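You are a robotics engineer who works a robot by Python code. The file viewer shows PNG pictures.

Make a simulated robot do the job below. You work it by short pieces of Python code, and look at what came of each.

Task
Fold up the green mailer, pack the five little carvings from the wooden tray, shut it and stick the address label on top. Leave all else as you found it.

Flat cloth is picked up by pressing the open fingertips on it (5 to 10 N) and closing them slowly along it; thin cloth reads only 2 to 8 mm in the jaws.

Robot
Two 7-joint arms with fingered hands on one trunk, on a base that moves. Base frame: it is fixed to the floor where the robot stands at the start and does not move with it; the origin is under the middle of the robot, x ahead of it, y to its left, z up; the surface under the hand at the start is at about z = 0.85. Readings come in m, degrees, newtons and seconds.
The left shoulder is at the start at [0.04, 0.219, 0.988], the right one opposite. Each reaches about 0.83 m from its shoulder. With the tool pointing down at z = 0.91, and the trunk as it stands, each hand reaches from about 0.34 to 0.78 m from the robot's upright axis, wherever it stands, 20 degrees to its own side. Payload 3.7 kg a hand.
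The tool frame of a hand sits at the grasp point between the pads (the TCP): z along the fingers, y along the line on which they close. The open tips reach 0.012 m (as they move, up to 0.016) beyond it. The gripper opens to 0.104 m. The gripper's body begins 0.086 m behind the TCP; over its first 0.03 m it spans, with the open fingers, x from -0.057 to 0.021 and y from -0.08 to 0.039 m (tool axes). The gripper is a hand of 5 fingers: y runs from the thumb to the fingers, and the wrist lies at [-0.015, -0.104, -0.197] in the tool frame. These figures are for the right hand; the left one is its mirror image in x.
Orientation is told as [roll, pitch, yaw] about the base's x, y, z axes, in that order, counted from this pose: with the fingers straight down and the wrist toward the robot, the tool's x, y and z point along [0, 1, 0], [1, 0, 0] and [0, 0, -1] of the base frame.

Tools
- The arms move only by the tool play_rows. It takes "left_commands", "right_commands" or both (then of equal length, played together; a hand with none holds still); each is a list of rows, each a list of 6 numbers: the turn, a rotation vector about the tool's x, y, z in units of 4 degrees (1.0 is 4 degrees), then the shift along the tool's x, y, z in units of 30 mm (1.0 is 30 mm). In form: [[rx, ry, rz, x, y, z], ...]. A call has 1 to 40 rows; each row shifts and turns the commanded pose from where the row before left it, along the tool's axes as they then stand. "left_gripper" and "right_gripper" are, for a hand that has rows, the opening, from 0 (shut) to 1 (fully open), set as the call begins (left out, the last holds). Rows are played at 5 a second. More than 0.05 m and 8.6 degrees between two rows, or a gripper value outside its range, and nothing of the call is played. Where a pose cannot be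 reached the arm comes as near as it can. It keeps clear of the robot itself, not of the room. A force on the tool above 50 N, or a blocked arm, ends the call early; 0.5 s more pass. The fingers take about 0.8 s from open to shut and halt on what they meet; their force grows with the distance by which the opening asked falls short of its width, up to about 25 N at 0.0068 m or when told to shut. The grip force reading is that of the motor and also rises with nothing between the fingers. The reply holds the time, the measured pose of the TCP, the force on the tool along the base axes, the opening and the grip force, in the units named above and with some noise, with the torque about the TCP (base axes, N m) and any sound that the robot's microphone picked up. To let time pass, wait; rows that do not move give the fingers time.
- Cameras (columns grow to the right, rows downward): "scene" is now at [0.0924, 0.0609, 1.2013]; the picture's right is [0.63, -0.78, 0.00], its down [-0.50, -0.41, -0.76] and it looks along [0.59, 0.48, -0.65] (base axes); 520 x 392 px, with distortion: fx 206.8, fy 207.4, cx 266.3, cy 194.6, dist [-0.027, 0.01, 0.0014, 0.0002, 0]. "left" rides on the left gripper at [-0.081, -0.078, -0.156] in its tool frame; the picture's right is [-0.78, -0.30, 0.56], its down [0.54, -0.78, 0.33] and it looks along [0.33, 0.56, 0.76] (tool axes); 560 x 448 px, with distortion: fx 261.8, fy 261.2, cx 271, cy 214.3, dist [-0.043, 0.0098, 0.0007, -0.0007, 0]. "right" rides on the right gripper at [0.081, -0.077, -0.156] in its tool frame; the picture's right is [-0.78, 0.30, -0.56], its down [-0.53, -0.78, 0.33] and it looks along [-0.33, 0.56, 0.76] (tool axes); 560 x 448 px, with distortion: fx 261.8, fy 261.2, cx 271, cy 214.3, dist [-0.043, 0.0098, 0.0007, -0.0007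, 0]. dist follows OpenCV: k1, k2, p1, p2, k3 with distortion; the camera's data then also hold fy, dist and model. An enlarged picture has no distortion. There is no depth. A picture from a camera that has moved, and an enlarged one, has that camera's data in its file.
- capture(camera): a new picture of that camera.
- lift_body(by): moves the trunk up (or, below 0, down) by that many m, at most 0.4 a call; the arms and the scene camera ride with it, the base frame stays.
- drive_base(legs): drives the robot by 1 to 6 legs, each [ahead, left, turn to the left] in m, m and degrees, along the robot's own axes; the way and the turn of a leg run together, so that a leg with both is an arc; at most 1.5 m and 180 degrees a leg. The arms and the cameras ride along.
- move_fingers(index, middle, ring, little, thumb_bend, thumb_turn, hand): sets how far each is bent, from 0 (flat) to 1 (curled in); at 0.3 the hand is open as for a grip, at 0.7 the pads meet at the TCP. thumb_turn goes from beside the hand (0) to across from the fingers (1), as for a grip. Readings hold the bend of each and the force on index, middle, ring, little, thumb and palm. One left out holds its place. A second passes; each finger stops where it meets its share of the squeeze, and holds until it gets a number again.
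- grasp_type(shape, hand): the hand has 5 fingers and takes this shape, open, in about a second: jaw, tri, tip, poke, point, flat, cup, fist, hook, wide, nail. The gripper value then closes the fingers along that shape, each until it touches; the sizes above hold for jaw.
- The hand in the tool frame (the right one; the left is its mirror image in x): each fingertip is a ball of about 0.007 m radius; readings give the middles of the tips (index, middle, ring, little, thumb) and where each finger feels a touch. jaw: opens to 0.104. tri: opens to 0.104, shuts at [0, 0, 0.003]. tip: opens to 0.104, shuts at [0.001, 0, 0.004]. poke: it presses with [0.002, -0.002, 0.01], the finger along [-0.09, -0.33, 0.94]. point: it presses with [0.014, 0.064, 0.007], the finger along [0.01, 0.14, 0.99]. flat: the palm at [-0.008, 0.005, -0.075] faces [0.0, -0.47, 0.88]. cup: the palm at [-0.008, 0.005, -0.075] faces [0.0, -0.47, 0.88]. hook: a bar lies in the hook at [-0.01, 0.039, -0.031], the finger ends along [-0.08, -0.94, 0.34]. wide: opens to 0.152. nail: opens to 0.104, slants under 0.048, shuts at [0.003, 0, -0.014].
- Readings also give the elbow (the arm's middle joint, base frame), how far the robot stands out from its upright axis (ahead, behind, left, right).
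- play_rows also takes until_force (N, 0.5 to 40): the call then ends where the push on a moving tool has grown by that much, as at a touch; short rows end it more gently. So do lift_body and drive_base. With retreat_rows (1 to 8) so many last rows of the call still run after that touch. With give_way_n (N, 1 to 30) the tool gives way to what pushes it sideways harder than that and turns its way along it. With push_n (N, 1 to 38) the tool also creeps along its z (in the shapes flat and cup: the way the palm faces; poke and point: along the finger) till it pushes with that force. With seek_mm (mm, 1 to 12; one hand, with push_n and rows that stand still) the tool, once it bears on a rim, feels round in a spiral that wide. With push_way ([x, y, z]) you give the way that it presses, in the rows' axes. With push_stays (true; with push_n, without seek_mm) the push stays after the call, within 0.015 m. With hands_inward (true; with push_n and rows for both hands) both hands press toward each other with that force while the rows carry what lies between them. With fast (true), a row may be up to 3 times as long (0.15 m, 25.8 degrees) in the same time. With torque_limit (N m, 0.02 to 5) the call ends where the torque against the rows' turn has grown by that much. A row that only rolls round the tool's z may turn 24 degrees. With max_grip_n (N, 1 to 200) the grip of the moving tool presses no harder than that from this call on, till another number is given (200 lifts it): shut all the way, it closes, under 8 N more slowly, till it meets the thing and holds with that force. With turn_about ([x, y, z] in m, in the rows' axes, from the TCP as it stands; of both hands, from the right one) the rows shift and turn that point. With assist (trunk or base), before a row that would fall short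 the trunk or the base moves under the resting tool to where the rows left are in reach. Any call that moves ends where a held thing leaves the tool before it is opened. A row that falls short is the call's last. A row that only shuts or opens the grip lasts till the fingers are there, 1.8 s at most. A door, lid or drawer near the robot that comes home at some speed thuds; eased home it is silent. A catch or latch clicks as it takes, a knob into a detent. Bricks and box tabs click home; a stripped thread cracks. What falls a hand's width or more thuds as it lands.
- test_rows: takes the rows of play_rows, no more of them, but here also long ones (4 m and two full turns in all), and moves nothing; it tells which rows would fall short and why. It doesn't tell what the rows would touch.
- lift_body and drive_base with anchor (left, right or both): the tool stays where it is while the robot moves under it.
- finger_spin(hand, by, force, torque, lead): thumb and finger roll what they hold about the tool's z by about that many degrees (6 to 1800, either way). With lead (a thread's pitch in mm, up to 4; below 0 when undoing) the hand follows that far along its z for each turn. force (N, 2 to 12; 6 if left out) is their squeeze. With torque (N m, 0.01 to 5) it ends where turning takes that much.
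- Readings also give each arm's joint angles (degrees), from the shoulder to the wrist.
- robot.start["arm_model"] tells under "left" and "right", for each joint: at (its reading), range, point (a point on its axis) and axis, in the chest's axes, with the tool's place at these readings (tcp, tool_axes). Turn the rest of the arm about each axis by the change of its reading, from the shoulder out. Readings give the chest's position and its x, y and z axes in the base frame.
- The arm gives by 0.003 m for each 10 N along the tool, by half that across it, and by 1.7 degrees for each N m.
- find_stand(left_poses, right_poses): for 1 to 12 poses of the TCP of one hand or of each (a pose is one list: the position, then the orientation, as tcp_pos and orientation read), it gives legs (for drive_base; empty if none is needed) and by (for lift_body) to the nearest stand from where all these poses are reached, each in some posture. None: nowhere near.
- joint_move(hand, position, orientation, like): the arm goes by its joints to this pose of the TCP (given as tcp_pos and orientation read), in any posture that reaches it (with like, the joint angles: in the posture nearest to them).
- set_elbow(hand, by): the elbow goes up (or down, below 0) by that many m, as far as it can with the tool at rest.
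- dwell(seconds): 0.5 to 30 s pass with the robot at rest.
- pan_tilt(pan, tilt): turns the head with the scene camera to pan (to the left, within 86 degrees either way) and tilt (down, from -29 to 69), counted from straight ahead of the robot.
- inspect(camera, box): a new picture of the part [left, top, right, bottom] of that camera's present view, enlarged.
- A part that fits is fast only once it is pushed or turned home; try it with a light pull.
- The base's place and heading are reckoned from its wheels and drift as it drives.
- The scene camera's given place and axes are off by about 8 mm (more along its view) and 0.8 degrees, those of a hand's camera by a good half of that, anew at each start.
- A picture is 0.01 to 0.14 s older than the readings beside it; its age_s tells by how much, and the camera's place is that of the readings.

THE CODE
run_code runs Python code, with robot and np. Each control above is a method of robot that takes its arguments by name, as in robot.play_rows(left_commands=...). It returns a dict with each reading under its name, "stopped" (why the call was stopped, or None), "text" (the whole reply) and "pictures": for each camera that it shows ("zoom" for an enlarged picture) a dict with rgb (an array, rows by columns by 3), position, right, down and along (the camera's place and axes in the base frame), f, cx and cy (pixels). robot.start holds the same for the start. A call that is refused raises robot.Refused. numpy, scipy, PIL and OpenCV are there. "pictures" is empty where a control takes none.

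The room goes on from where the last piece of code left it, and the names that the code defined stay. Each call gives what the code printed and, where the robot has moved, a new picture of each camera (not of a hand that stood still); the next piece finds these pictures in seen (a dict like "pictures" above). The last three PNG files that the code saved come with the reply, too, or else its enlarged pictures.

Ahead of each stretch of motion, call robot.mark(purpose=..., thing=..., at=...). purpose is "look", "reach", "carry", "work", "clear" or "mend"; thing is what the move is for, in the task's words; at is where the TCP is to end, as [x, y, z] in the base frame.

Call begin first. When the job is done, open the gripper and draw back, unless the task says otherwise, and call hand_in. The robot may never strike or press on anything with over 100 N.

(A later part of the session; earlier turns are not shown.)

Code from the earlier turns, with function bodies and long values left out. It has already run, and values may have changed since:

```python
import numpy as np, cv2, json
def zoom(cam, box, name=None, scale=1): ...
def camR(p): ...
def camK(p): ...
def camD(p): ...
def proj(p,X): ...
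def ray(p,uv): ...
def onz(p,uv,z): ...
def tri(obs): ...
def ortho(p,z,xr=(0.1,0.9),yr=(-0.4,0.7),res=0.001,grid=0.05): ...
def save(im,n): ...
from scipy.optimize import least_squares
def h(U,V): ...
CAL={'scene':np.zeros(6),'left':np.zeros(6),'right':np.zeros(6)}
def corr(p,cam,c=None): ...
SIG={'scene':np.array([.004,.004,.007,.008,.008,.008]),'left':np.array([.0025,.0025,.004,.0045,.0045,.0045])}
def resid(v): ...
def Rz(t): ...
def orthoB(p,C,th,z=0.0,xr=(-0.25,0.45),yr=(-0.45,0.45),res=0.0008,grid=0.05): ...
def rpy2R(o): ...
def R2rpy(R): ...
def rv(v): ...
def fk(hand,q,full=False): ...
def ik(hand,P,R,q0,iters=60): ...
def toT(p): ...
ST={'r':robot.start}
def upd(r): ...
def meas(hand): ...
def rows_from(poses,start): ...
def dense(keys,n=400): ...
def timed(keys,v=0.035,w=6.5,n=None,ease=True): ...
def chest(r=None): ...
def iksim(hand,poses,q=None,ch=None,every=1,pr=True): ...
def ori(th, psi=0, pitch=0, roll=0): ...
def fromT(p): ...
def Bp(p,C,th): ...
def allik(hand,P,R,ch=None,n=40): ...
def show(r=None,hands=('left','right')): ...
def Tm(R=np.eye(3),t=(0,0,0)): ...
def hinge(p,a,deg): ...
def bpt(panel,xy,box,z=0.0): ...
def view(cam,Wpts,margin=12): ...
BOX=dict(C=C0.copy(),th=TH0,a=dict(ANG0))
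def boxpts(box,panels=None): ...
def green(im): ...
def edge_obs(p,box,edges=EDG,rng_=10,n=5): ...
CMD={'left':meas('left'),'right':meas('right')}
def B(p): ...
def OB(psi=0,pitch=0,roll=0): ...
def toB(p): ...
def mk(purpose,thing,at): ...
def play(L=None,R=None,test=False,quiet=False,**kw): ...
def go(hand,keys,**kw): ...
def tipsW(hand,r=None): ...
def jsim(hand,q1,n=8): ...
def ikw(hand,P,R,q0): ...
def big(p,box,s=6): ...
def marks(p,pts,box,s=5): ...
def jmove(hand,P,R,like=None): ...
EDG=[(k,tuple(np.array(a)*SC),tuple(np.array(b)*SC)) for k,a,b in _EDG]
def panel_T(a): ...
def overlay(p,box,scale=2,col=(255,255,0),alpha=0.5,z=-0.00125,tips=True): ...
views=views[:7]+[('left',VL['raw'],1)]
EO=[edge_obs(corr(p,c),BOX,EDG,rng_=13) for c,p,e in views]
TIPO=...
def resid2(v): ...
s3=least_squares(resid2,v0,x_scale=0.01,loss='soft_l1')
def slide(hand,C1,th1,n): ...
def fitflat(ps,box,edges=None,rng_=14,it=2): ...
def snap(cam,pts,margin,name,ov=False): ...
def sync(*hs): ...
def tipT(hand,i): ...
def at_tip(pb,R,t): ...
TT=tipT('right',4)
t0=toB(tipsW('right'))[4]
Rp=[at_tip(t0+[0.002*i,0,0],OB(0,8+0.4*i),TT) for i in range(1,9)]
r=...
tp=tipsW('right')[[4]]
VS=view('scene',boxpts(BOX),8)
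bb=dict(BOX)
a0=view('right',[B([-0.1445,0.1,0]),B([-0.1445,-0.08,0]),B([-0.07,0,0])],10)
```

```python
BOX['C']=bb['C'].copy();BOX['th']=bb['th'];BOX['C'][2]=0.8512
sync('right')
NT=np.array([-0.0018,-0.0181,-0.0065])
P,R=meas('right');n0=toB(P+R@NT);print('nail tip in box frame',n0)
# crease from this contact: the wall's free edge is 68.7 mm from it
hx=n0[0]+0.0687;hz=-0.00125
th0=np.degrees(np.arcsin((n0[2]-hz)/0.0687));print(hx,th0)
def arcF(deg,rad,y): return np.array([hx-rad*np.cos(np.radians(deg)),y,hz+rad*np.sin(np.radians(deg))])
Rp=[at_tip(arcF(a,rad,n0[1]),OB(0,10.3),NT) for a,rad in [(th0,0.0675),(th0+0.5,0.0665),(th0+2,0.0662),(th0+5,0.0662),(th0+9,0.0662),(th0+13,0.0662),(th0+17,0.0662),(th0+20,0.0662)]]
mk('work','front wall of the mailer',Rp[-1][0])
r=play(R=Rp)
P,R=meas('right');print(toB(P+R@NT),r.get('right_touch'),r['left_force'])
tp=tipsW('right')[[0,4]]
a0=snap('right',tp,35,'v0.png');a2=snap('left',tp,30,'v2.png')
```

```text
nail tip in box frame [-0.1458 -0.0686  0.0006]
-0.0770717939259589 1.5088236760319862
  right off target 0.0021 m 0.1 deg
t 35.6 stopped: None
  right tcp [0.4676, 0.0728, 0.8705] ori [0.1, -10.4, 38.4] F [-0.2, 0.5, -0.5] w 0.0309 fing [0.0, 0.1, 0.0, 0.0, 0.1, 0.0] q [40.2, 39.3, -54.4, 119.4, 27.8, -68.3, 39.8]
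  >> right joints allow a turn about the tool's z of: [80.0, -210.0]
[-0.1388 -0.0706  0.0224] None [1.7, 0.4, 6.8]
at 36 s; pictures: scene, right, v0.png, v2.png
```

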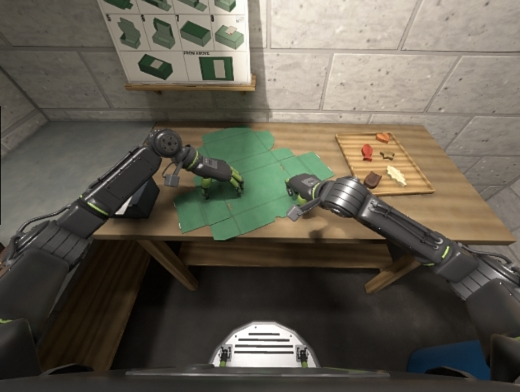

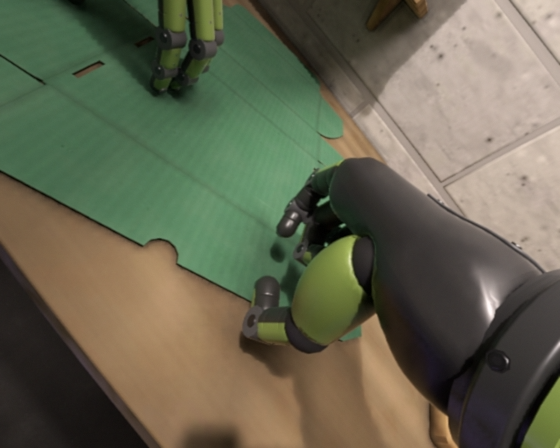

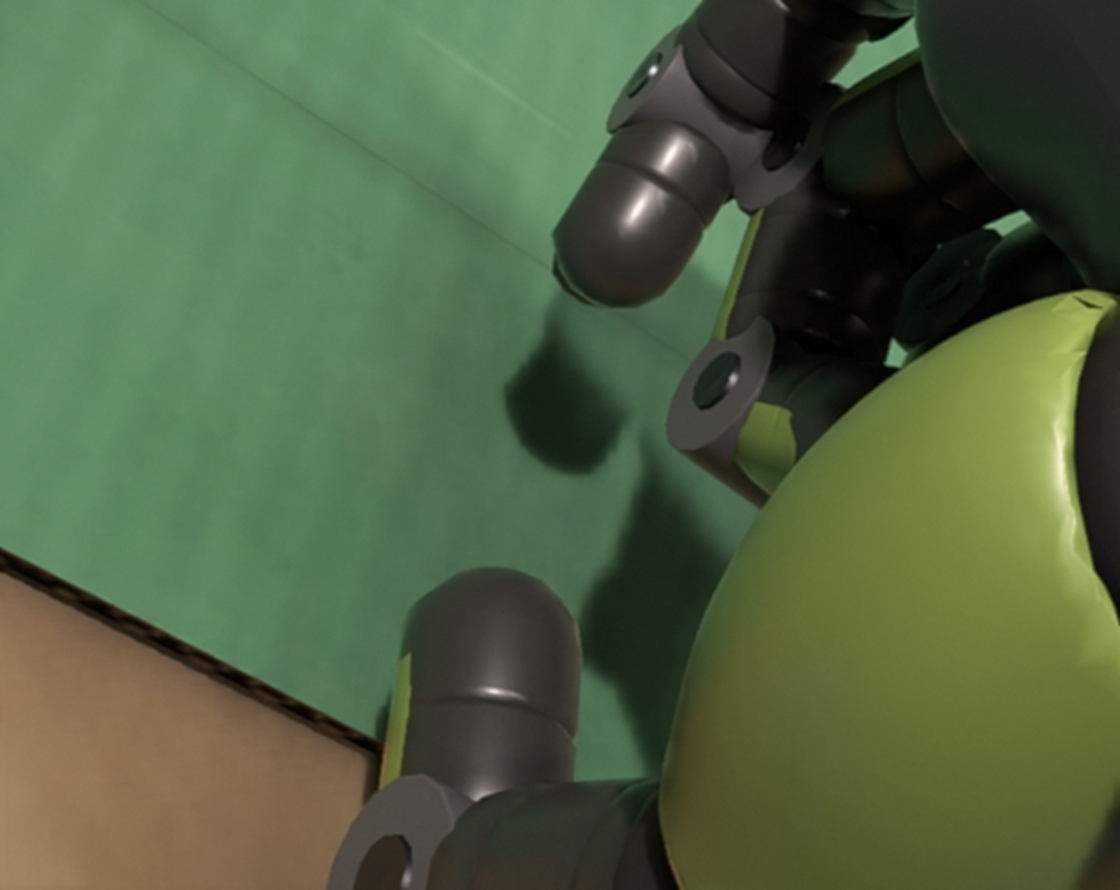

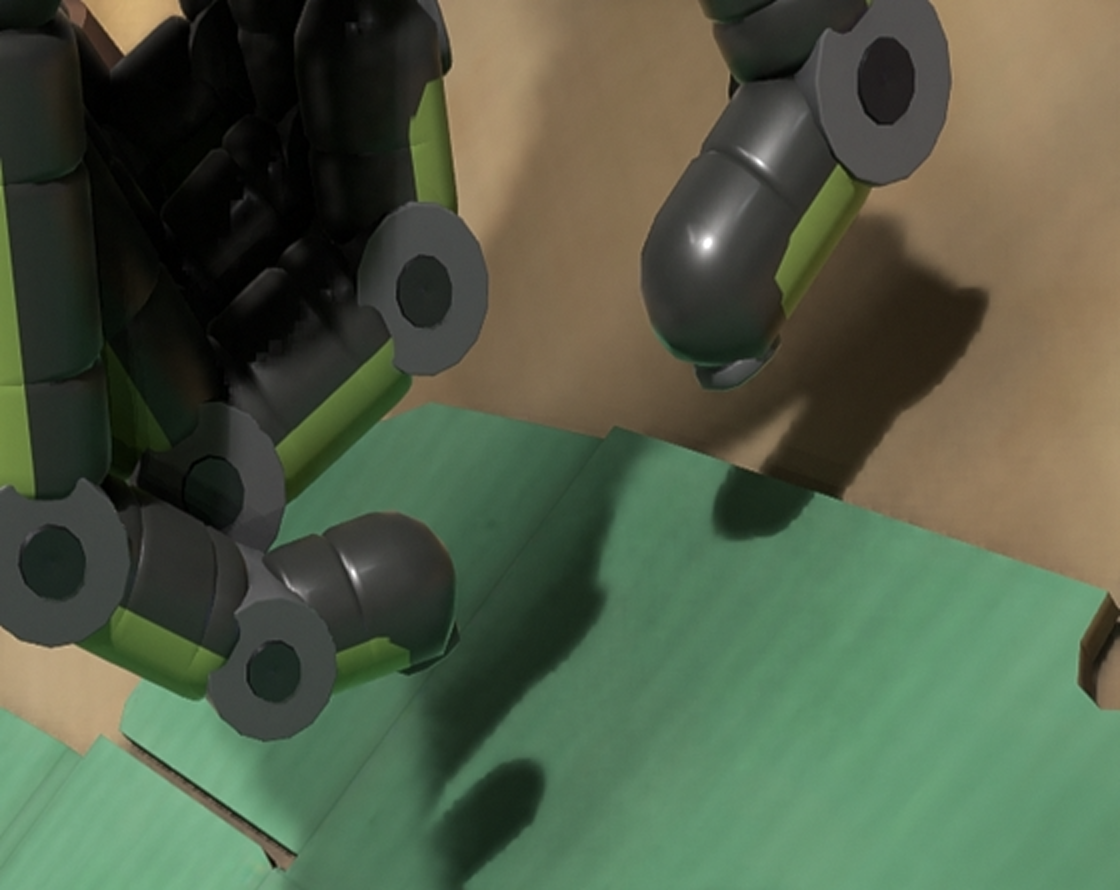

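```python
a0=snap('right',[B([-0.1445,-0.015,0]),B([-0.1445,-0.05,0])],25,'v0.png')
a1=snap('scene',[B([-0.1445,0.03,0]),B([-0.1445,-0.03,0])],12,'v1.png')
a2=snap('left',[meas('right')[0]+meas('right')[1]@NT],12,'v2.png')
VS=view('scene',boxpts(BOX),8)
```

```text
at 36 s; pictures: v0.png, v1.png, v2.png
```

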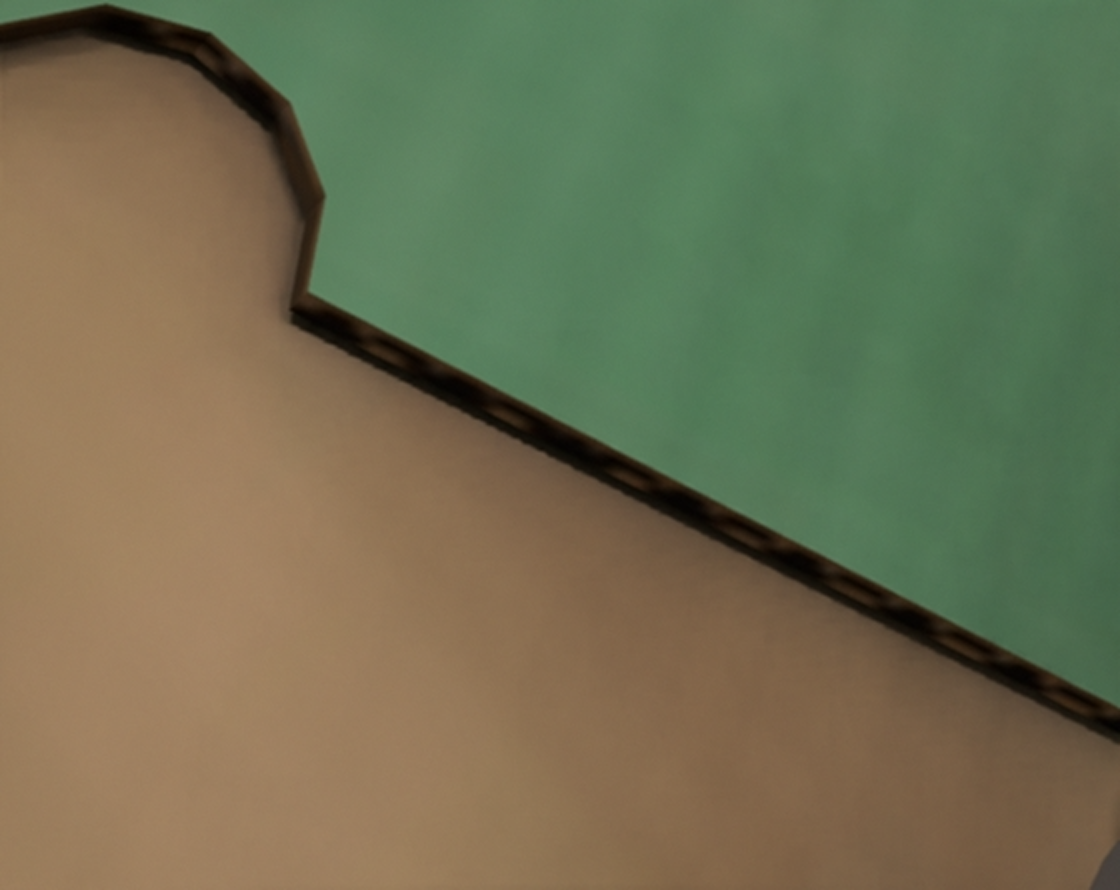

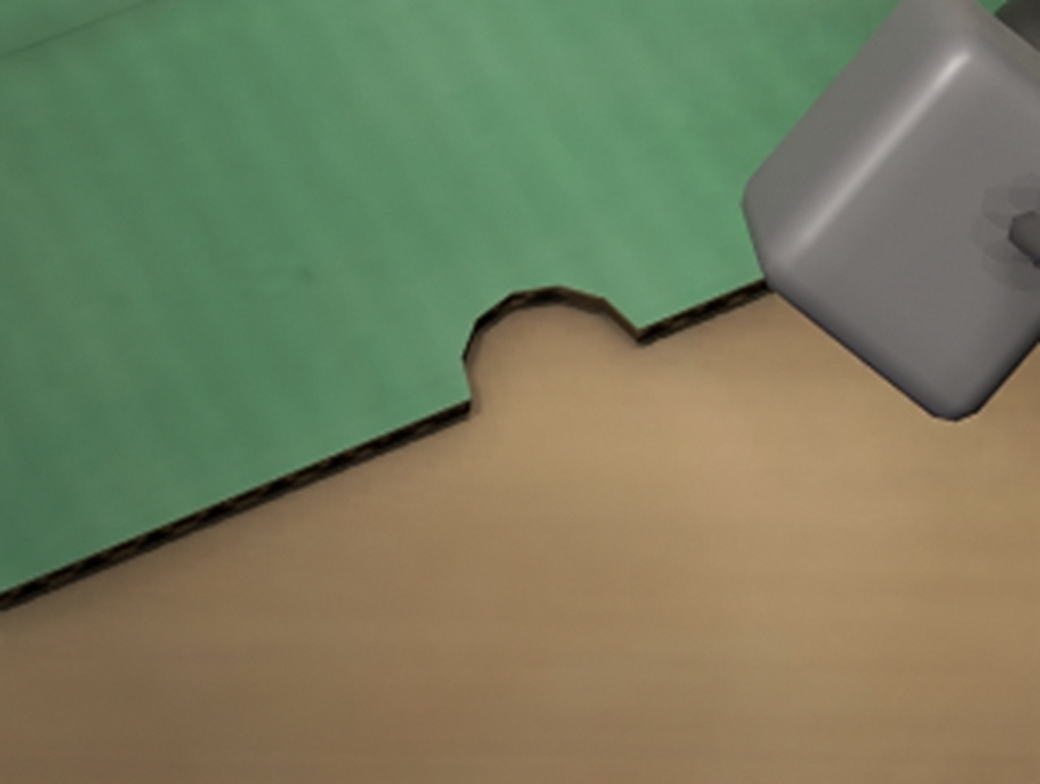

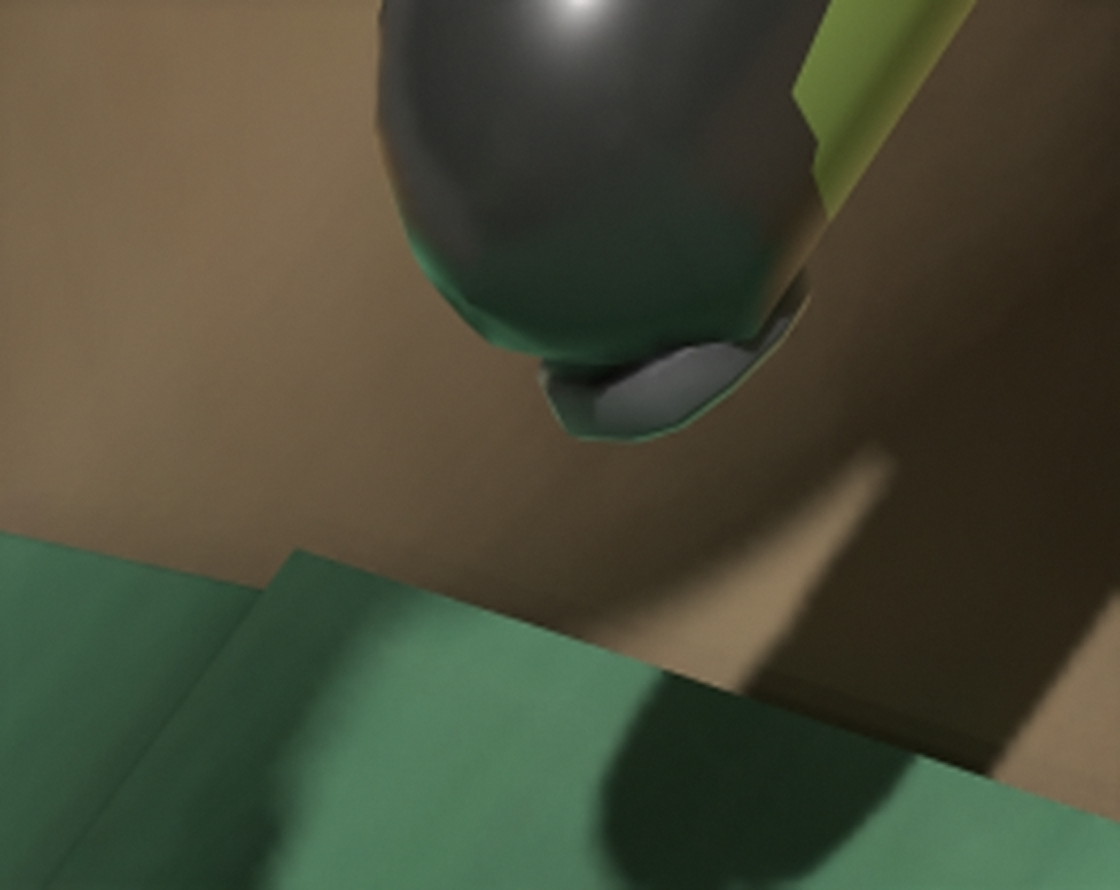

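```python
bb=dict(BOX);fitflat([VS],bb,[e for e in EDG if e[0][0]!='F'or e[0]=='Flap']);print(toB(bb['C']),np.degrees(bb['th']-BOX['th']))
mk('mend','front wall of the mailer',at_tip([-0.150,-0.05,-0.002],OB(0,-5),NT)[0])
r=upd(robot.move_fingers(hand='right',index=0.95));print(r['right_fingertips'],r['right_bend'])
sync('right')
Rp=go('right',[at_tip([-0.152,-0.05,0.004],OB(0,-5),NT)],v=0.012,w=4)
play(R=Rp,quiet=True)
Rp=go('right',[at_tip([-0.152,-0.05,-0.008],OB(0,-5),NT)],v=0.002,ease=False)
r=play(R=Rp,until_force=2.5)
P,R=meas('right');print(toB(P+R@NT),r.get('right_touch'),r['right_fingertips'])
tp=tipsW('right')[[0,4]]
a0=snap('right',tp,35,'v0.png');a2=snap('left',tp,30,'v2.png')
```

```text
fit [58] T [0.5545 0.0794 0.8512] heading 39.14 res 0.27
[ 0.0037 -0.0011  0.    ] 0.6968904221161438
[[0.0053, -0.0063, -0.0318], [-0.0094, -0.0034, -0.046], [-0.0255, -0.0067, -0.055], [-0.0369, -0.0085, -0.0615], [0.0024, -0.0228, -0.0147]] [0.85, 0.93, 0.95, 0.96, 0.5, 1.0]
  right off target 0.0060 m 0.3 deg
t 40.3 stopped: stopped in row 6 (right hand): the force on the tool changed by as much as was asked; the commanded pose now lies on the row's line, as far along as the tool got
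  right tcp [0.4414, 0.0808, 0.8408] ori [-0.2, 4.8, 38.4] F [-0.3, 0.4, 1.0] w 0.0211 fing [0.0, 0.1, 0.0, 0.0, 0.8, 0.0] q [44.6, 32.5, -57.8, 113.1, 36.1, -81.0, 38.2]
  >> right joints allow a turn about the tool's z of: [50.0, -200.0]
  >> stopped in row 6 (right hand): the force on the tool changed by as much as was asked; the commanded pose now lies on the row's line, as far along as the tool got
[-0.1529 -0.048  -0.0024] [None, None, None, None, [-0.0016, -0.0173, -0.0067]] [[0.005, -0.0121, -0.0484], [-0.0094, -0.0034, -0.046], [-0.0255, -0.0067, -0.055], [-0.0369, -0.0085, -0.0615], [0.0024, -0.0228, -0.0147]]
at 40 s; pictures: scene, right, left, v0.png, v2.png
```

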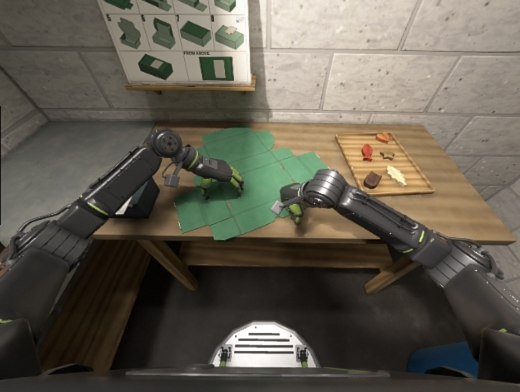

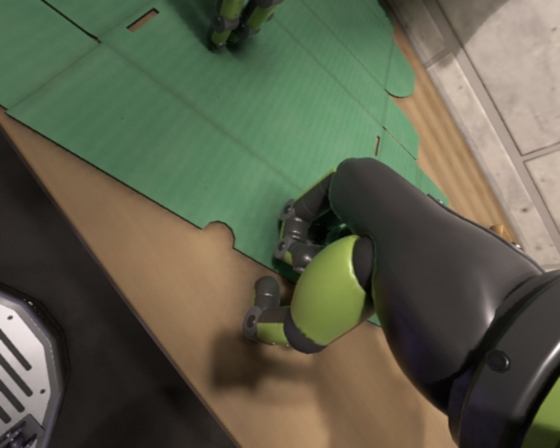

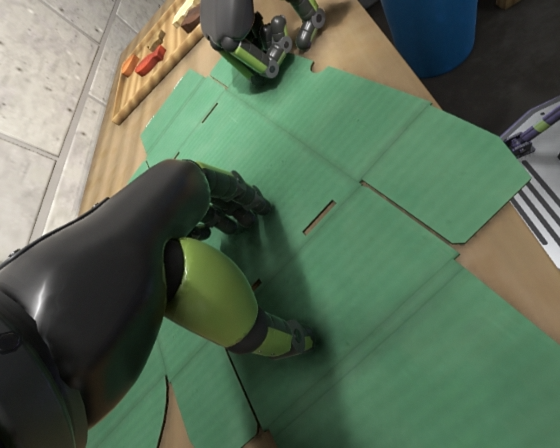

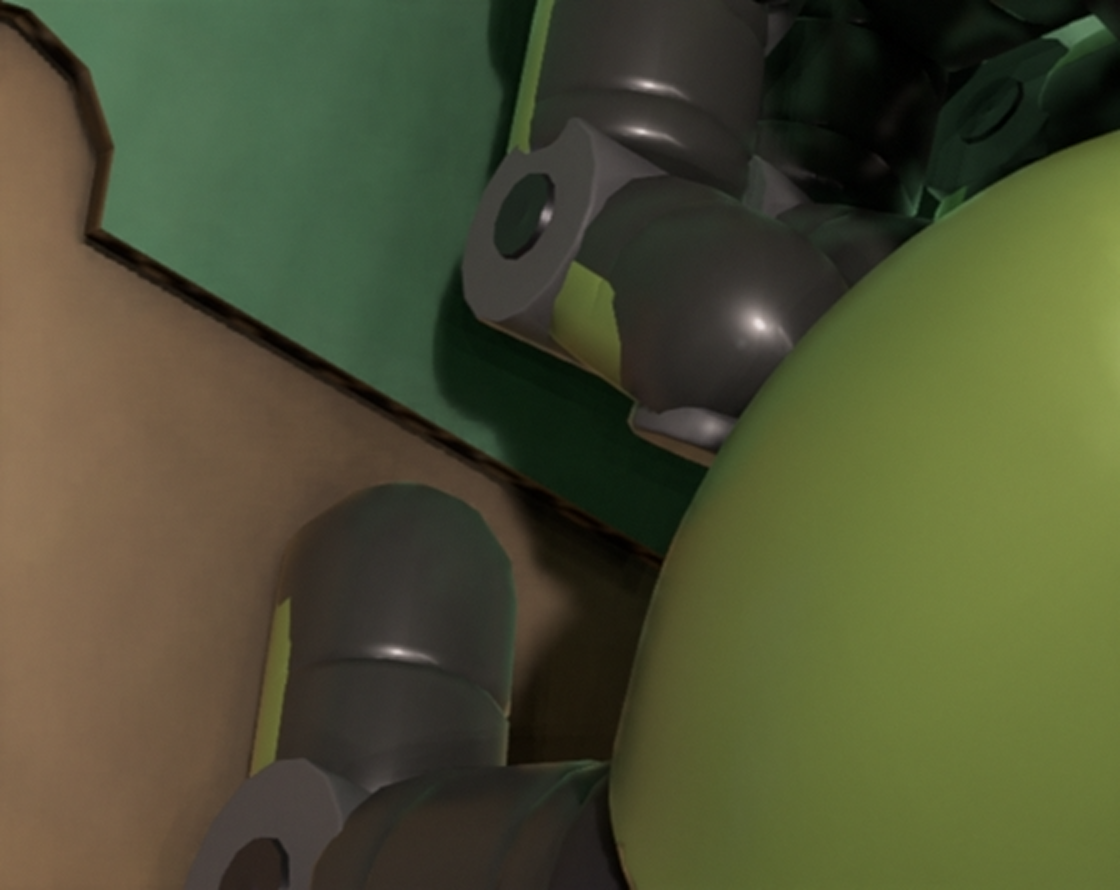

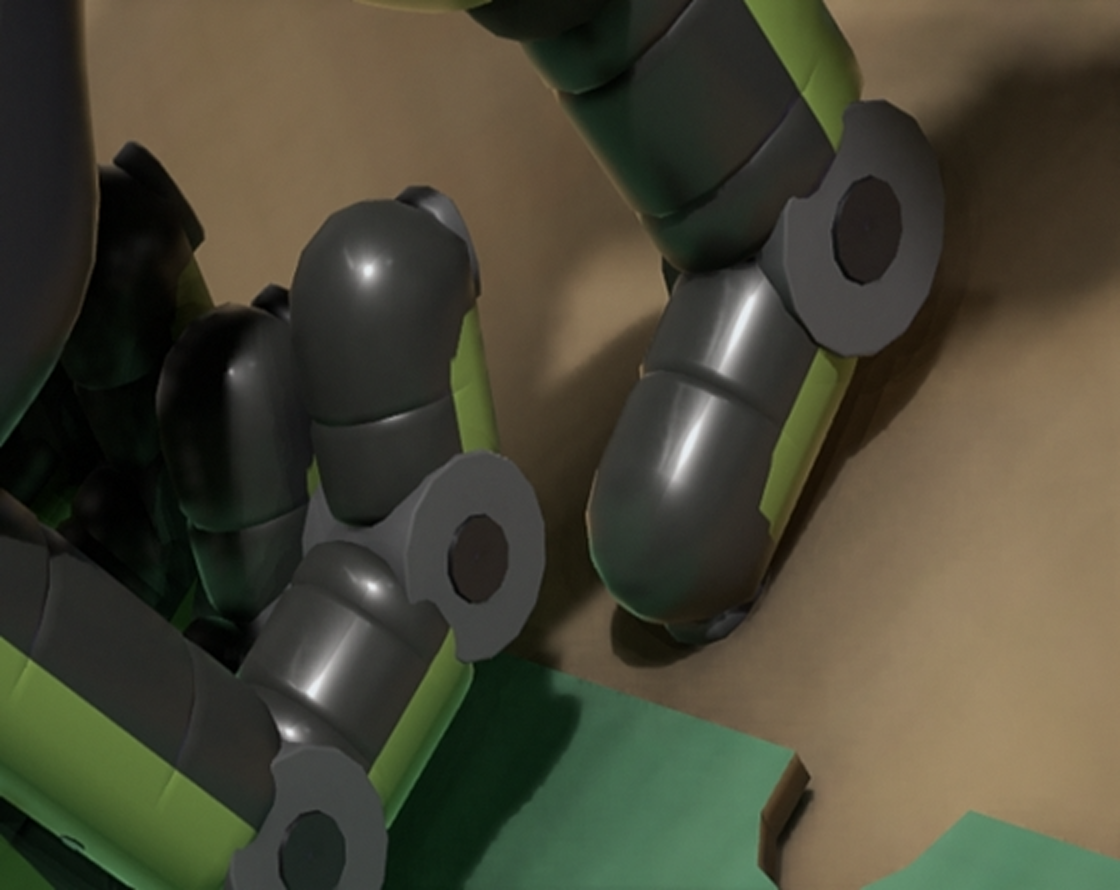

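```python
BOX['C']=bb['C'].copy();BOX['th']=bb['th']
sync('right');NT=np.array([-0.0016,-0.0173,-0.0067])
P,R=meas('right');n0=toB(P+R@NT);print(n0)
Rp=[at_tip(n0+[d,0,0],OB(0,-5),NT) for d in (0.0,0.003,0.006,0.009,0.011,0.013,0.0145,0.016)]
mk('work','front wall of the mailer',Rp[-1][0])
r=play(R=Rp,push_n=3,until_force=4)
P,R=meas('right');print(toB(P+R@NT),r.get('right_touch'),r['left_force'])
tp=tipsW('right')[[0,4]]
a0=snap('right',tp,35,'v0.png');a2=snap('left',tipsW('right')[[4]],25,'v2.png')
```

```text
[-0.1563 -0.0449 -0.0023]
  right off target 0.0095 m 0.5 deg
t 41.7 stopped: stopped in row 5 (right hand): the force on the tool changed by as much as was asked; the commanded pose now lies on the row's line, as far along as the tool got
  right tcp [0.4459, 0.0856, 0.8418] ori [0.2, 5.3, 39.5] F [0.4, 0.1, 1.5] w 0.0212 fing [0.1, 0.0, 0.0, 0.0, 1.2, 0.0] q [45.5, 31.4, -57.8, 110.9, 37.4, -80.5, 36.4]
  >> right joints allow a turn about the tool's z of: [130.0, -200.0]
  >> stopped in row 5 (right hand): the force on the tool changed by as much as was asked; the commanded pose now lies on the row's line, as far along as the tool got
[-0.1497 -0.0443 -0.0011] [None, None, None, None, [-0.0007, -0.0167, -0.0076]] [1.8, -1.2, 6.5]
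at 42 s; pictures: scene, right, v0.png, v2.png
```

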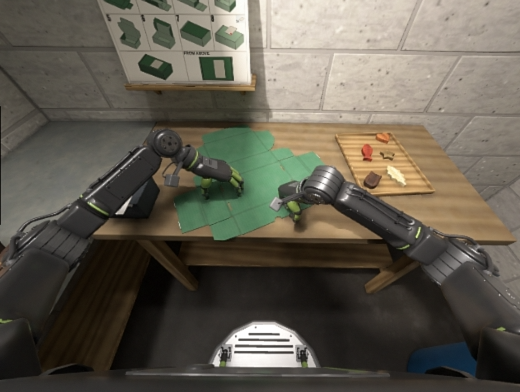

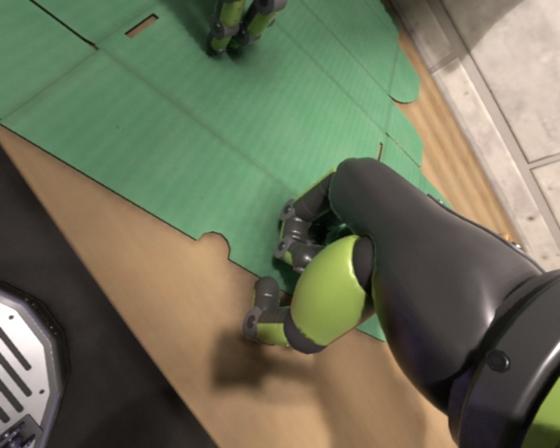

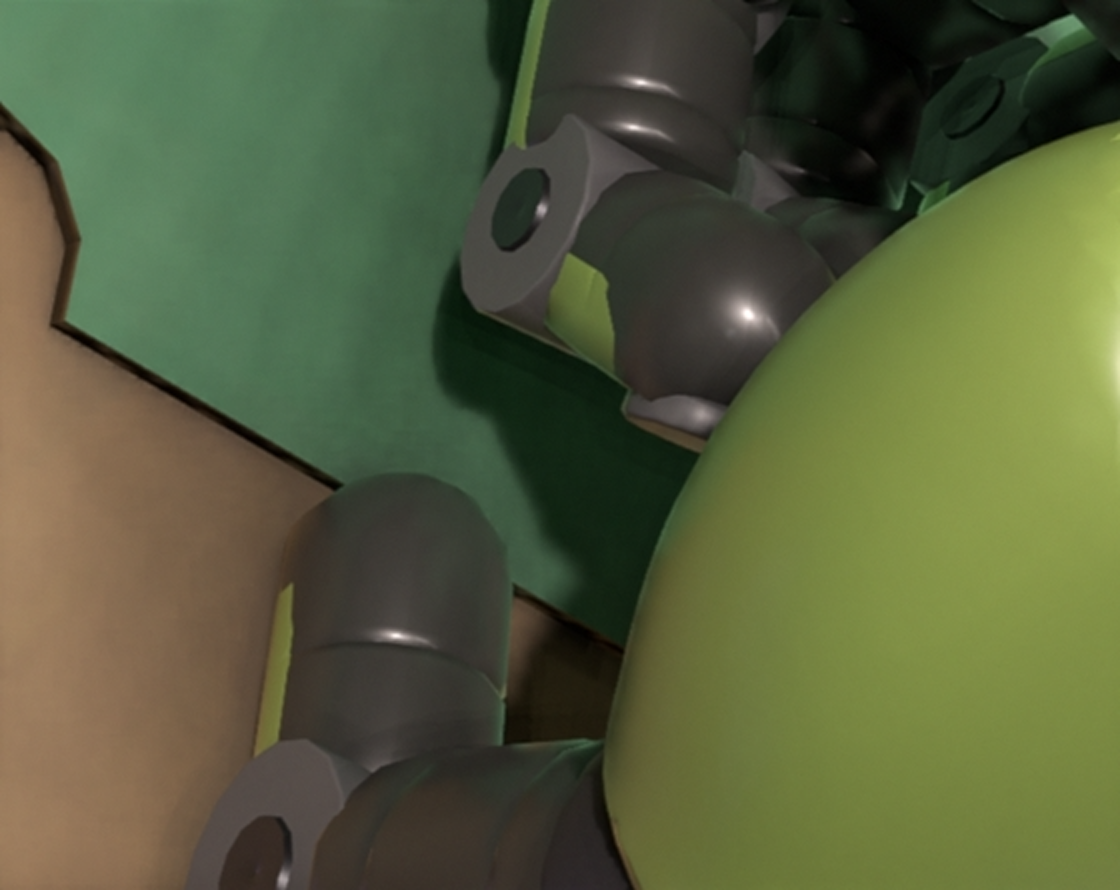

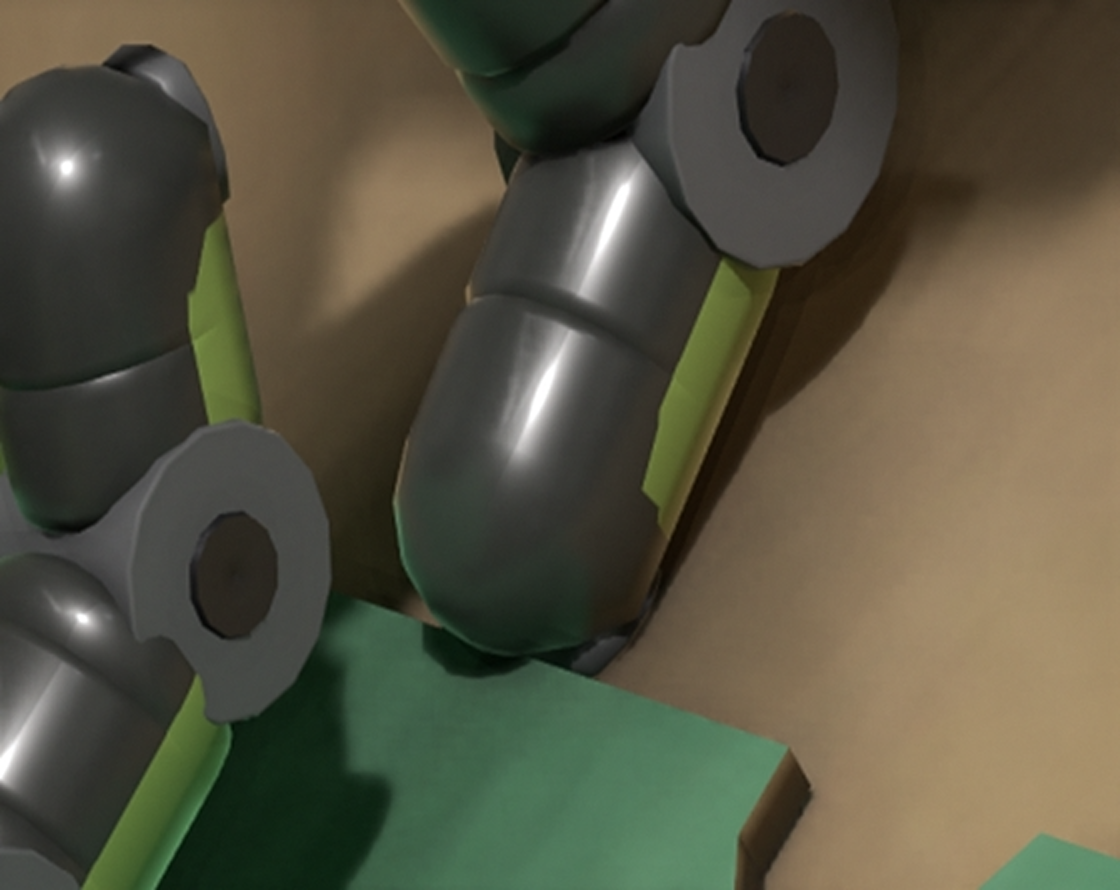

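```python
sync()
mk('work','front wall of the mailer',meas('right')[0]+[0.01,0.01,0.035])
r=play(L=[CMD['left']]*4,push_n=14,push_stays=True)
P,R=meas('right');n0=toB(P+R@NT);print(n0)
hx=n0[0]+0.001+0.0687;hz=n0[2]-0.0008
angs=[0,0,0,0,0.7,2,4,7,10,13,17,21,25,29,33,35]
Rp=[at_tip(arcF(a,0.0687,n0[1]),OB(0,-5),NT) for a in angs]
way=OB(0,-5).T@Rz(BOX['th'])@np.array([1,0,-0.1]);way/=np.linalg.norm(way)
r=play(R=Rp,push_n=3.2,push_way=[float(v) for v in way])
P,R=meas('right');print(toB(P+R@NT),arcF(35,0.0687,n0[1]),r.get('right_touch'),r['left_force'])
tp=tipsW('right')[[0,4]]
a0=snap('right',tp,35,'v0.png');a2=snap('left',tipsW('right')[[4]],35,'v2.png')
```

```text
left off target 0.0007 m 0.4 deg
t 43.0 stopped: None
  left tcp [0.45, 0.2915, 0.8642] ori [0.4, -1.0, -66.8] F [0.5, 0.3, 13.4] w 0.0817 fing [0.1, 8.4, 0.0, 0.0, 5.5, 0.0] q [51.4, 35.1, -48.1, 85.3, 83.8, -74.9, -46.0]
  >> left joints allow a turn about the tool's z of: [130.0, -120.0]
[-0.1501 -0.0444 -0.0011]
  right off target 0.0080 m 0.3 deg
t 46.6 stopped: None
  right tcp [0.4625, 0.0983, 0.8788] ori [0.1, 5.1, 38.9] F [-0.1, 0.9, -0.8] w 0.0215 fing [0.1, 0.0, 0.0, 0.0, 0.0, 0.0] q [50.6, 28.6, -55.9, 108.7, 40.7, -84.7, 35.6]
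  >> right joints allow a turn about the tool's z of: [50.0, -190.0]
[-0.1289 -0.0448  0.0358] [-0.1367 -0.0444  0.0375] None [-1.1, 1.2, 15.2]
at 47 s; pictures: scene, right, v0.png, v2.png
```

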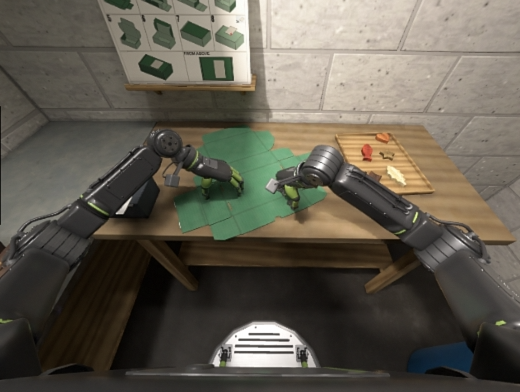

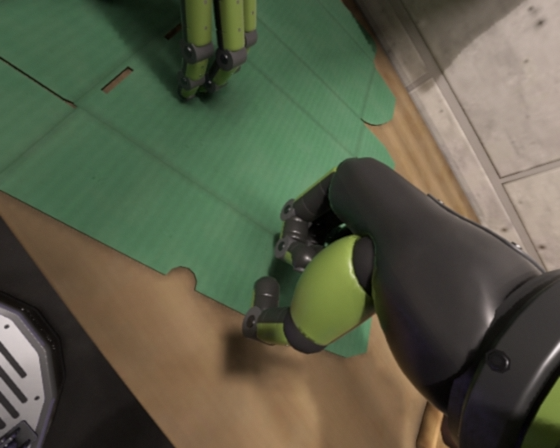

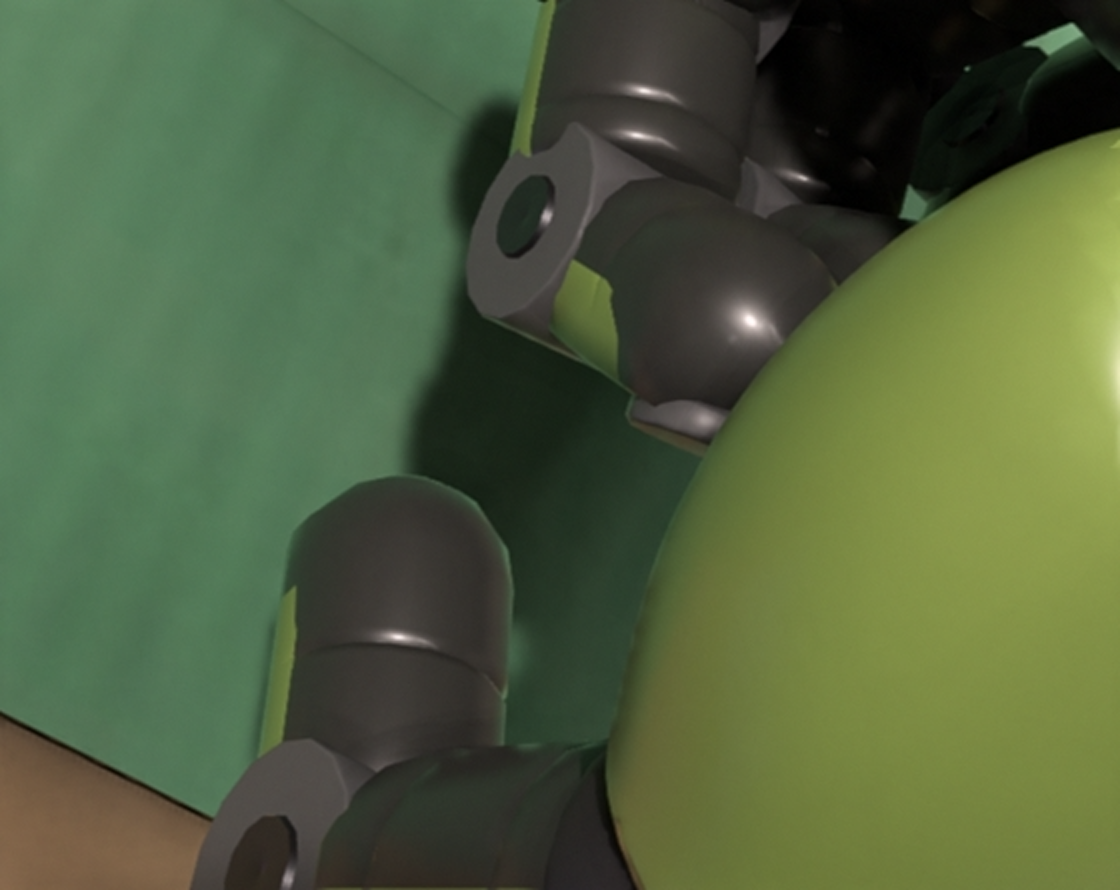

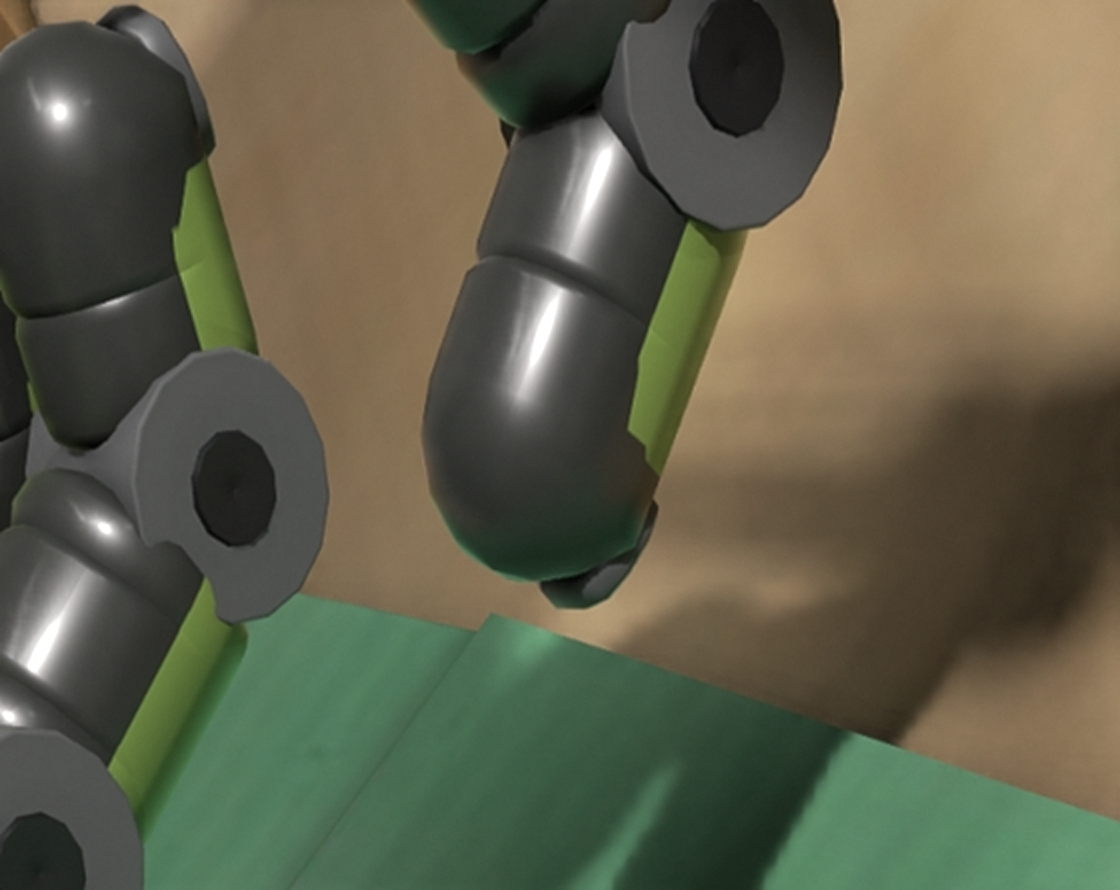

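```python
VS=view('scene',boxpts(BOX),8)
bb=dict(BOX);fitflat([VS],bb,[e for e in EDG if e[0][0]!='F'or e[0]=='Flap']);print(toB(bb['C']),np.degrees(bb['th']-BOX['th']))
save(overlay(VS,bb,z=0),'v1.png')
a0=snap('right',[B([-0.1445,0.015,0]),B([-0.1445,-0.03,0])],25,'v0.png')
VL=view('left',boxpts(BOX,['F','FL','FR']),8);save(overlay(VL,bb,z=0),'v2.png')
```

```text
fit [46] T [0.5544 0.0798 0.8512] heading 39.14 res 0.45
[0.     0.0004 0.    ] -0.0019735080018475288
at 47 s; pictures: v1.png, v0.png, v2.png
```

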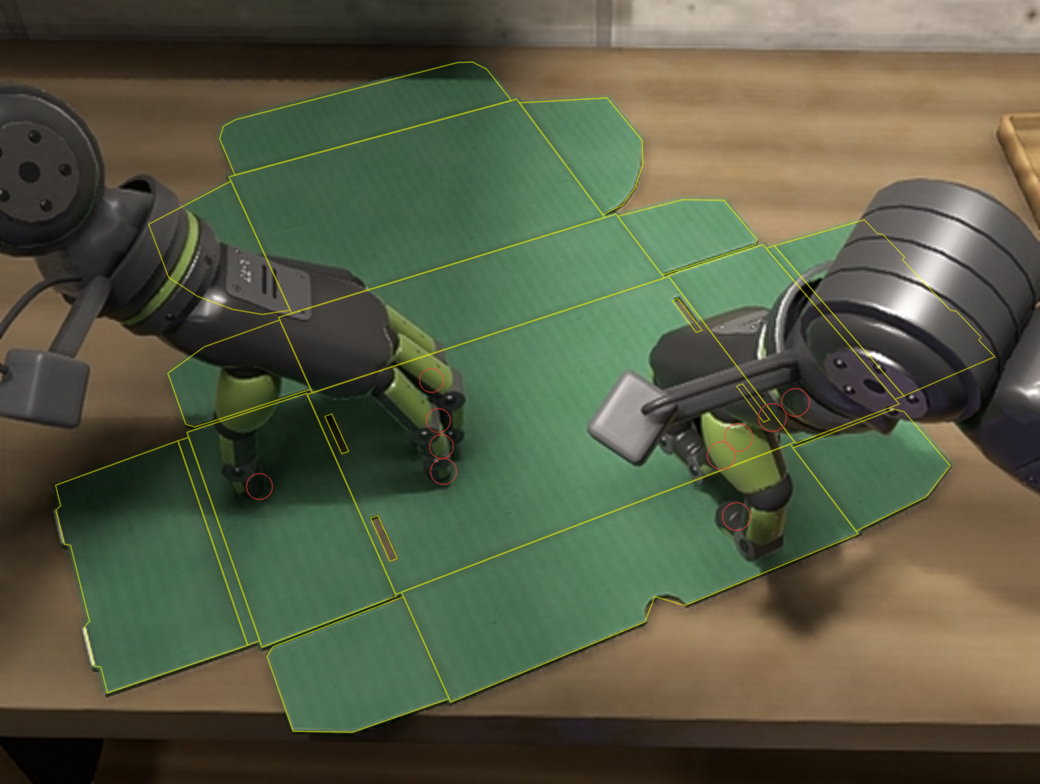

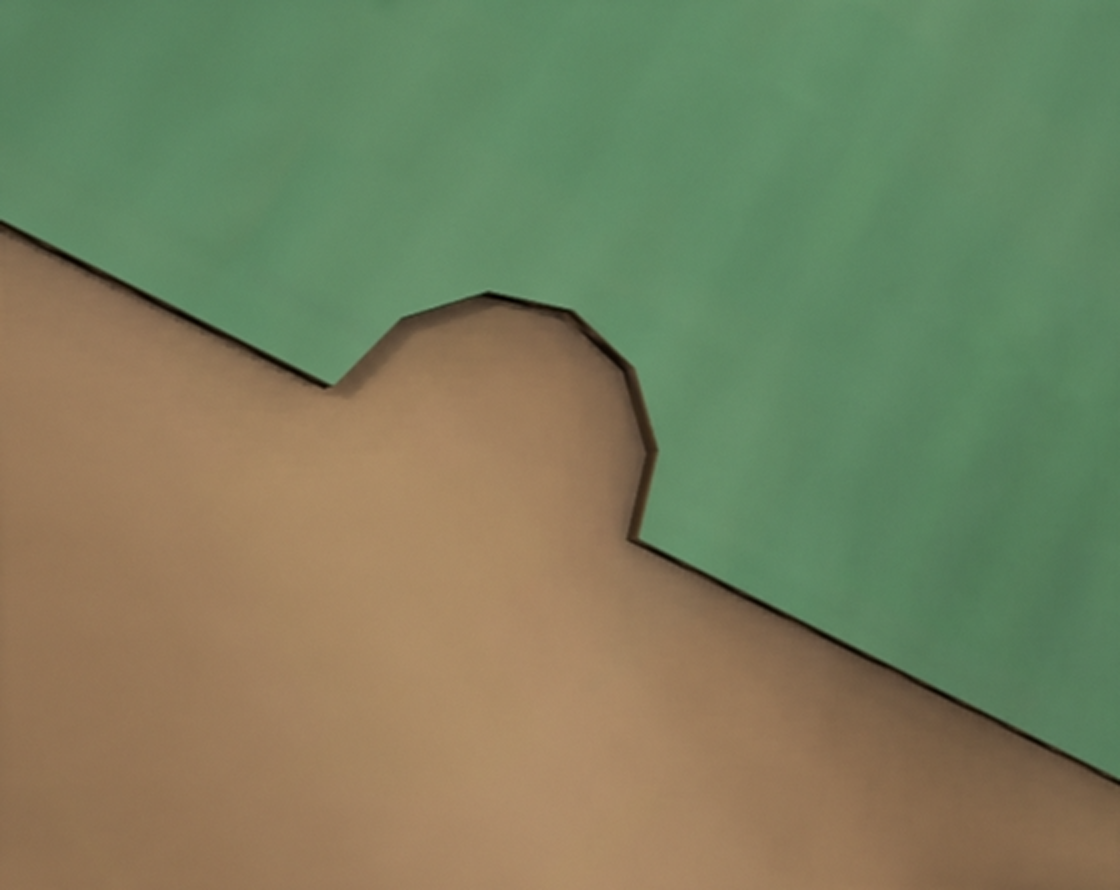

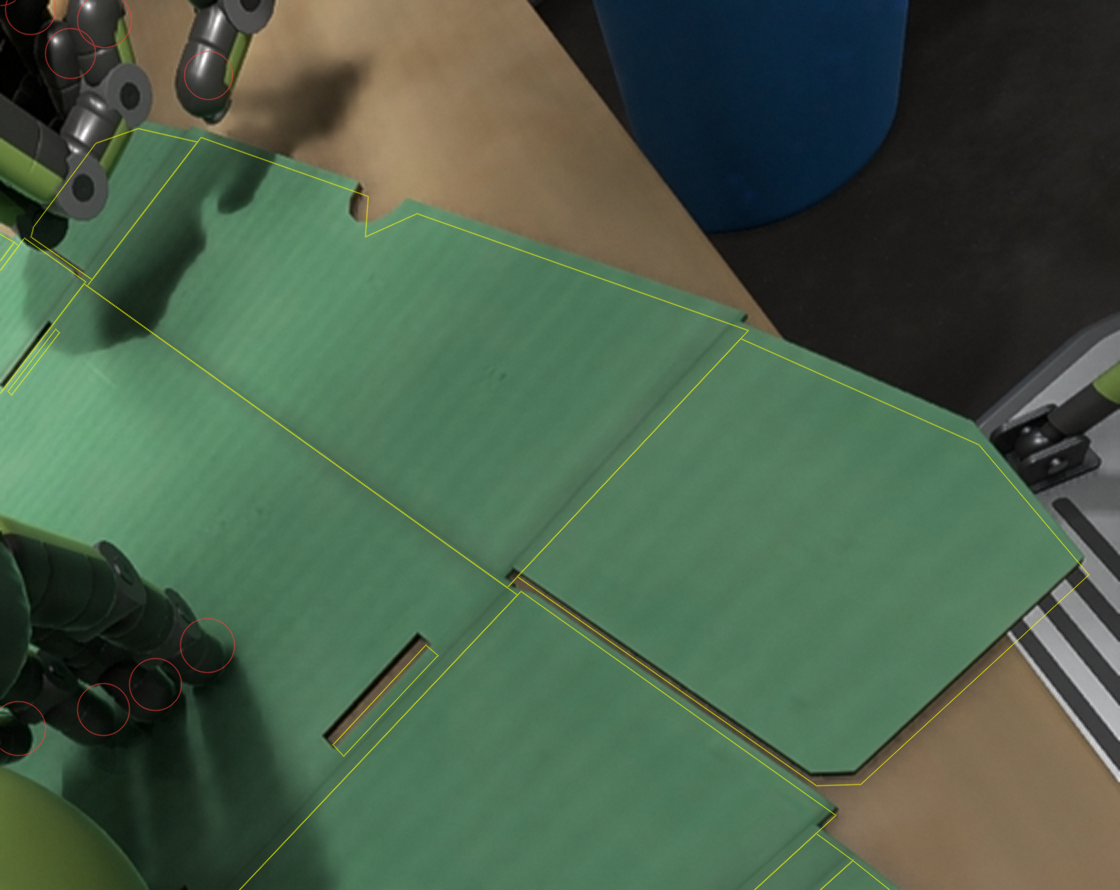

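```python
# camera fit again with the felt height
TIPO=[t for t in TIPO if False]
def resid2(v):
    cs={k:v[6*i:6*i+6] for i,k in enumerate(CAL)};r=[]
    for (c,p,e),eo in zip(views,EO):
        q=corr(p,c,cs[c]);C=v[18:21]+(np.r_[v[22:24],0] if e else 0);th=v[21]+(v[24] if e else 0)
        xy=np.array([o[1] for o in eo])*(1+v[25]);W=np.c_[xy,np.zeros(len(xy))]@Rz(th).T+C
        r+=list(((proj(q,W)-np.array([o[2] for o in eo]))*np.array([o[3] for o in eo])).sum(1)/1.5)
    for k in cs: r+=list(cs[k]/SIG[k])
    r+=[v[22]/0.003,v[23]/0.003,v[24]/0.005,v[25]/0.02,(v[20]-0.8512)/0.0003]
    return np.array(r)
s4=least_squares(resid2,s3.x,x_scale=0.01,loss='soft_l1')
print(s4.cost,np.median(np.abs(s4.fun)));print(s4.x[:18].reshape(3,6));print(s4.x[18:],np.degrees(s4.x[21]))
for i,k in enumerate(CAL): CAL[k]=s4.x[6*i:6*i+6].copy()
VS=corr(VS['raw'],'scene');VL=corr(VL['raw'],'left');fitflat([VS,VL],BOX)
aR=view('right',tipsW('right')[[0,4]],45);aL=view('left',tipsW('right')[[0,4]],45)
save(overlay(aR,BOX),'v0.png');save(overlay(aL,BOX),'v2.png');PR_,RR_=meas('right')
mk('mend','green mailer',B([0.015,0.125,0.0]))
r=upd(robot.grasp_type(shape='wide',hand='left'));print(r['left_fingertips'],r['left_force'],r['left_tcp_pos']);print(toB(tipsW('left')))
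```

```text
33.30476268320948 0.20800598274772802
[[ 0.0033 -0.0009 -0.0005 -0.0186  0.0002 -0.0068]
 [-0.0017  0.0029  0.0073  0.0023  0.0006  0.0121]
 [-0.0006  0.0047  0.0048  0.0025  0.0067  0.002 ]]
[ 0.5151  0.1998  0.8515  0.6557  0.0012  0.0001  0.0004 -0.0009] 37.566024112744586
fit [74, 25] T [0.553  0.0777 0.8512] heading 39.23 res 0.38
[[-0.0058, 0.0824, -0.0128], [0.0112, 0.0805, -0.0108], [0.0276, 0.0822, -0.0153], [0.0441, 0.0747, -0.0328], [-0.0019, -0.083, -0.0136]] [0.7, -0.2, 0.6] [0.4501, 0.2951, 0.8559]
[[-0.0239  0.0406  0.0177]
 [-0.007   0.0377  0.0156]
 [ 0.0083  0.0314  0.0201]
 [ 0.0262  0.0341  0.0376]
 [ 0.0261  0.1983  0.0182]]
at 48 s; pictures: scene, left, v0.png, v2.png
```

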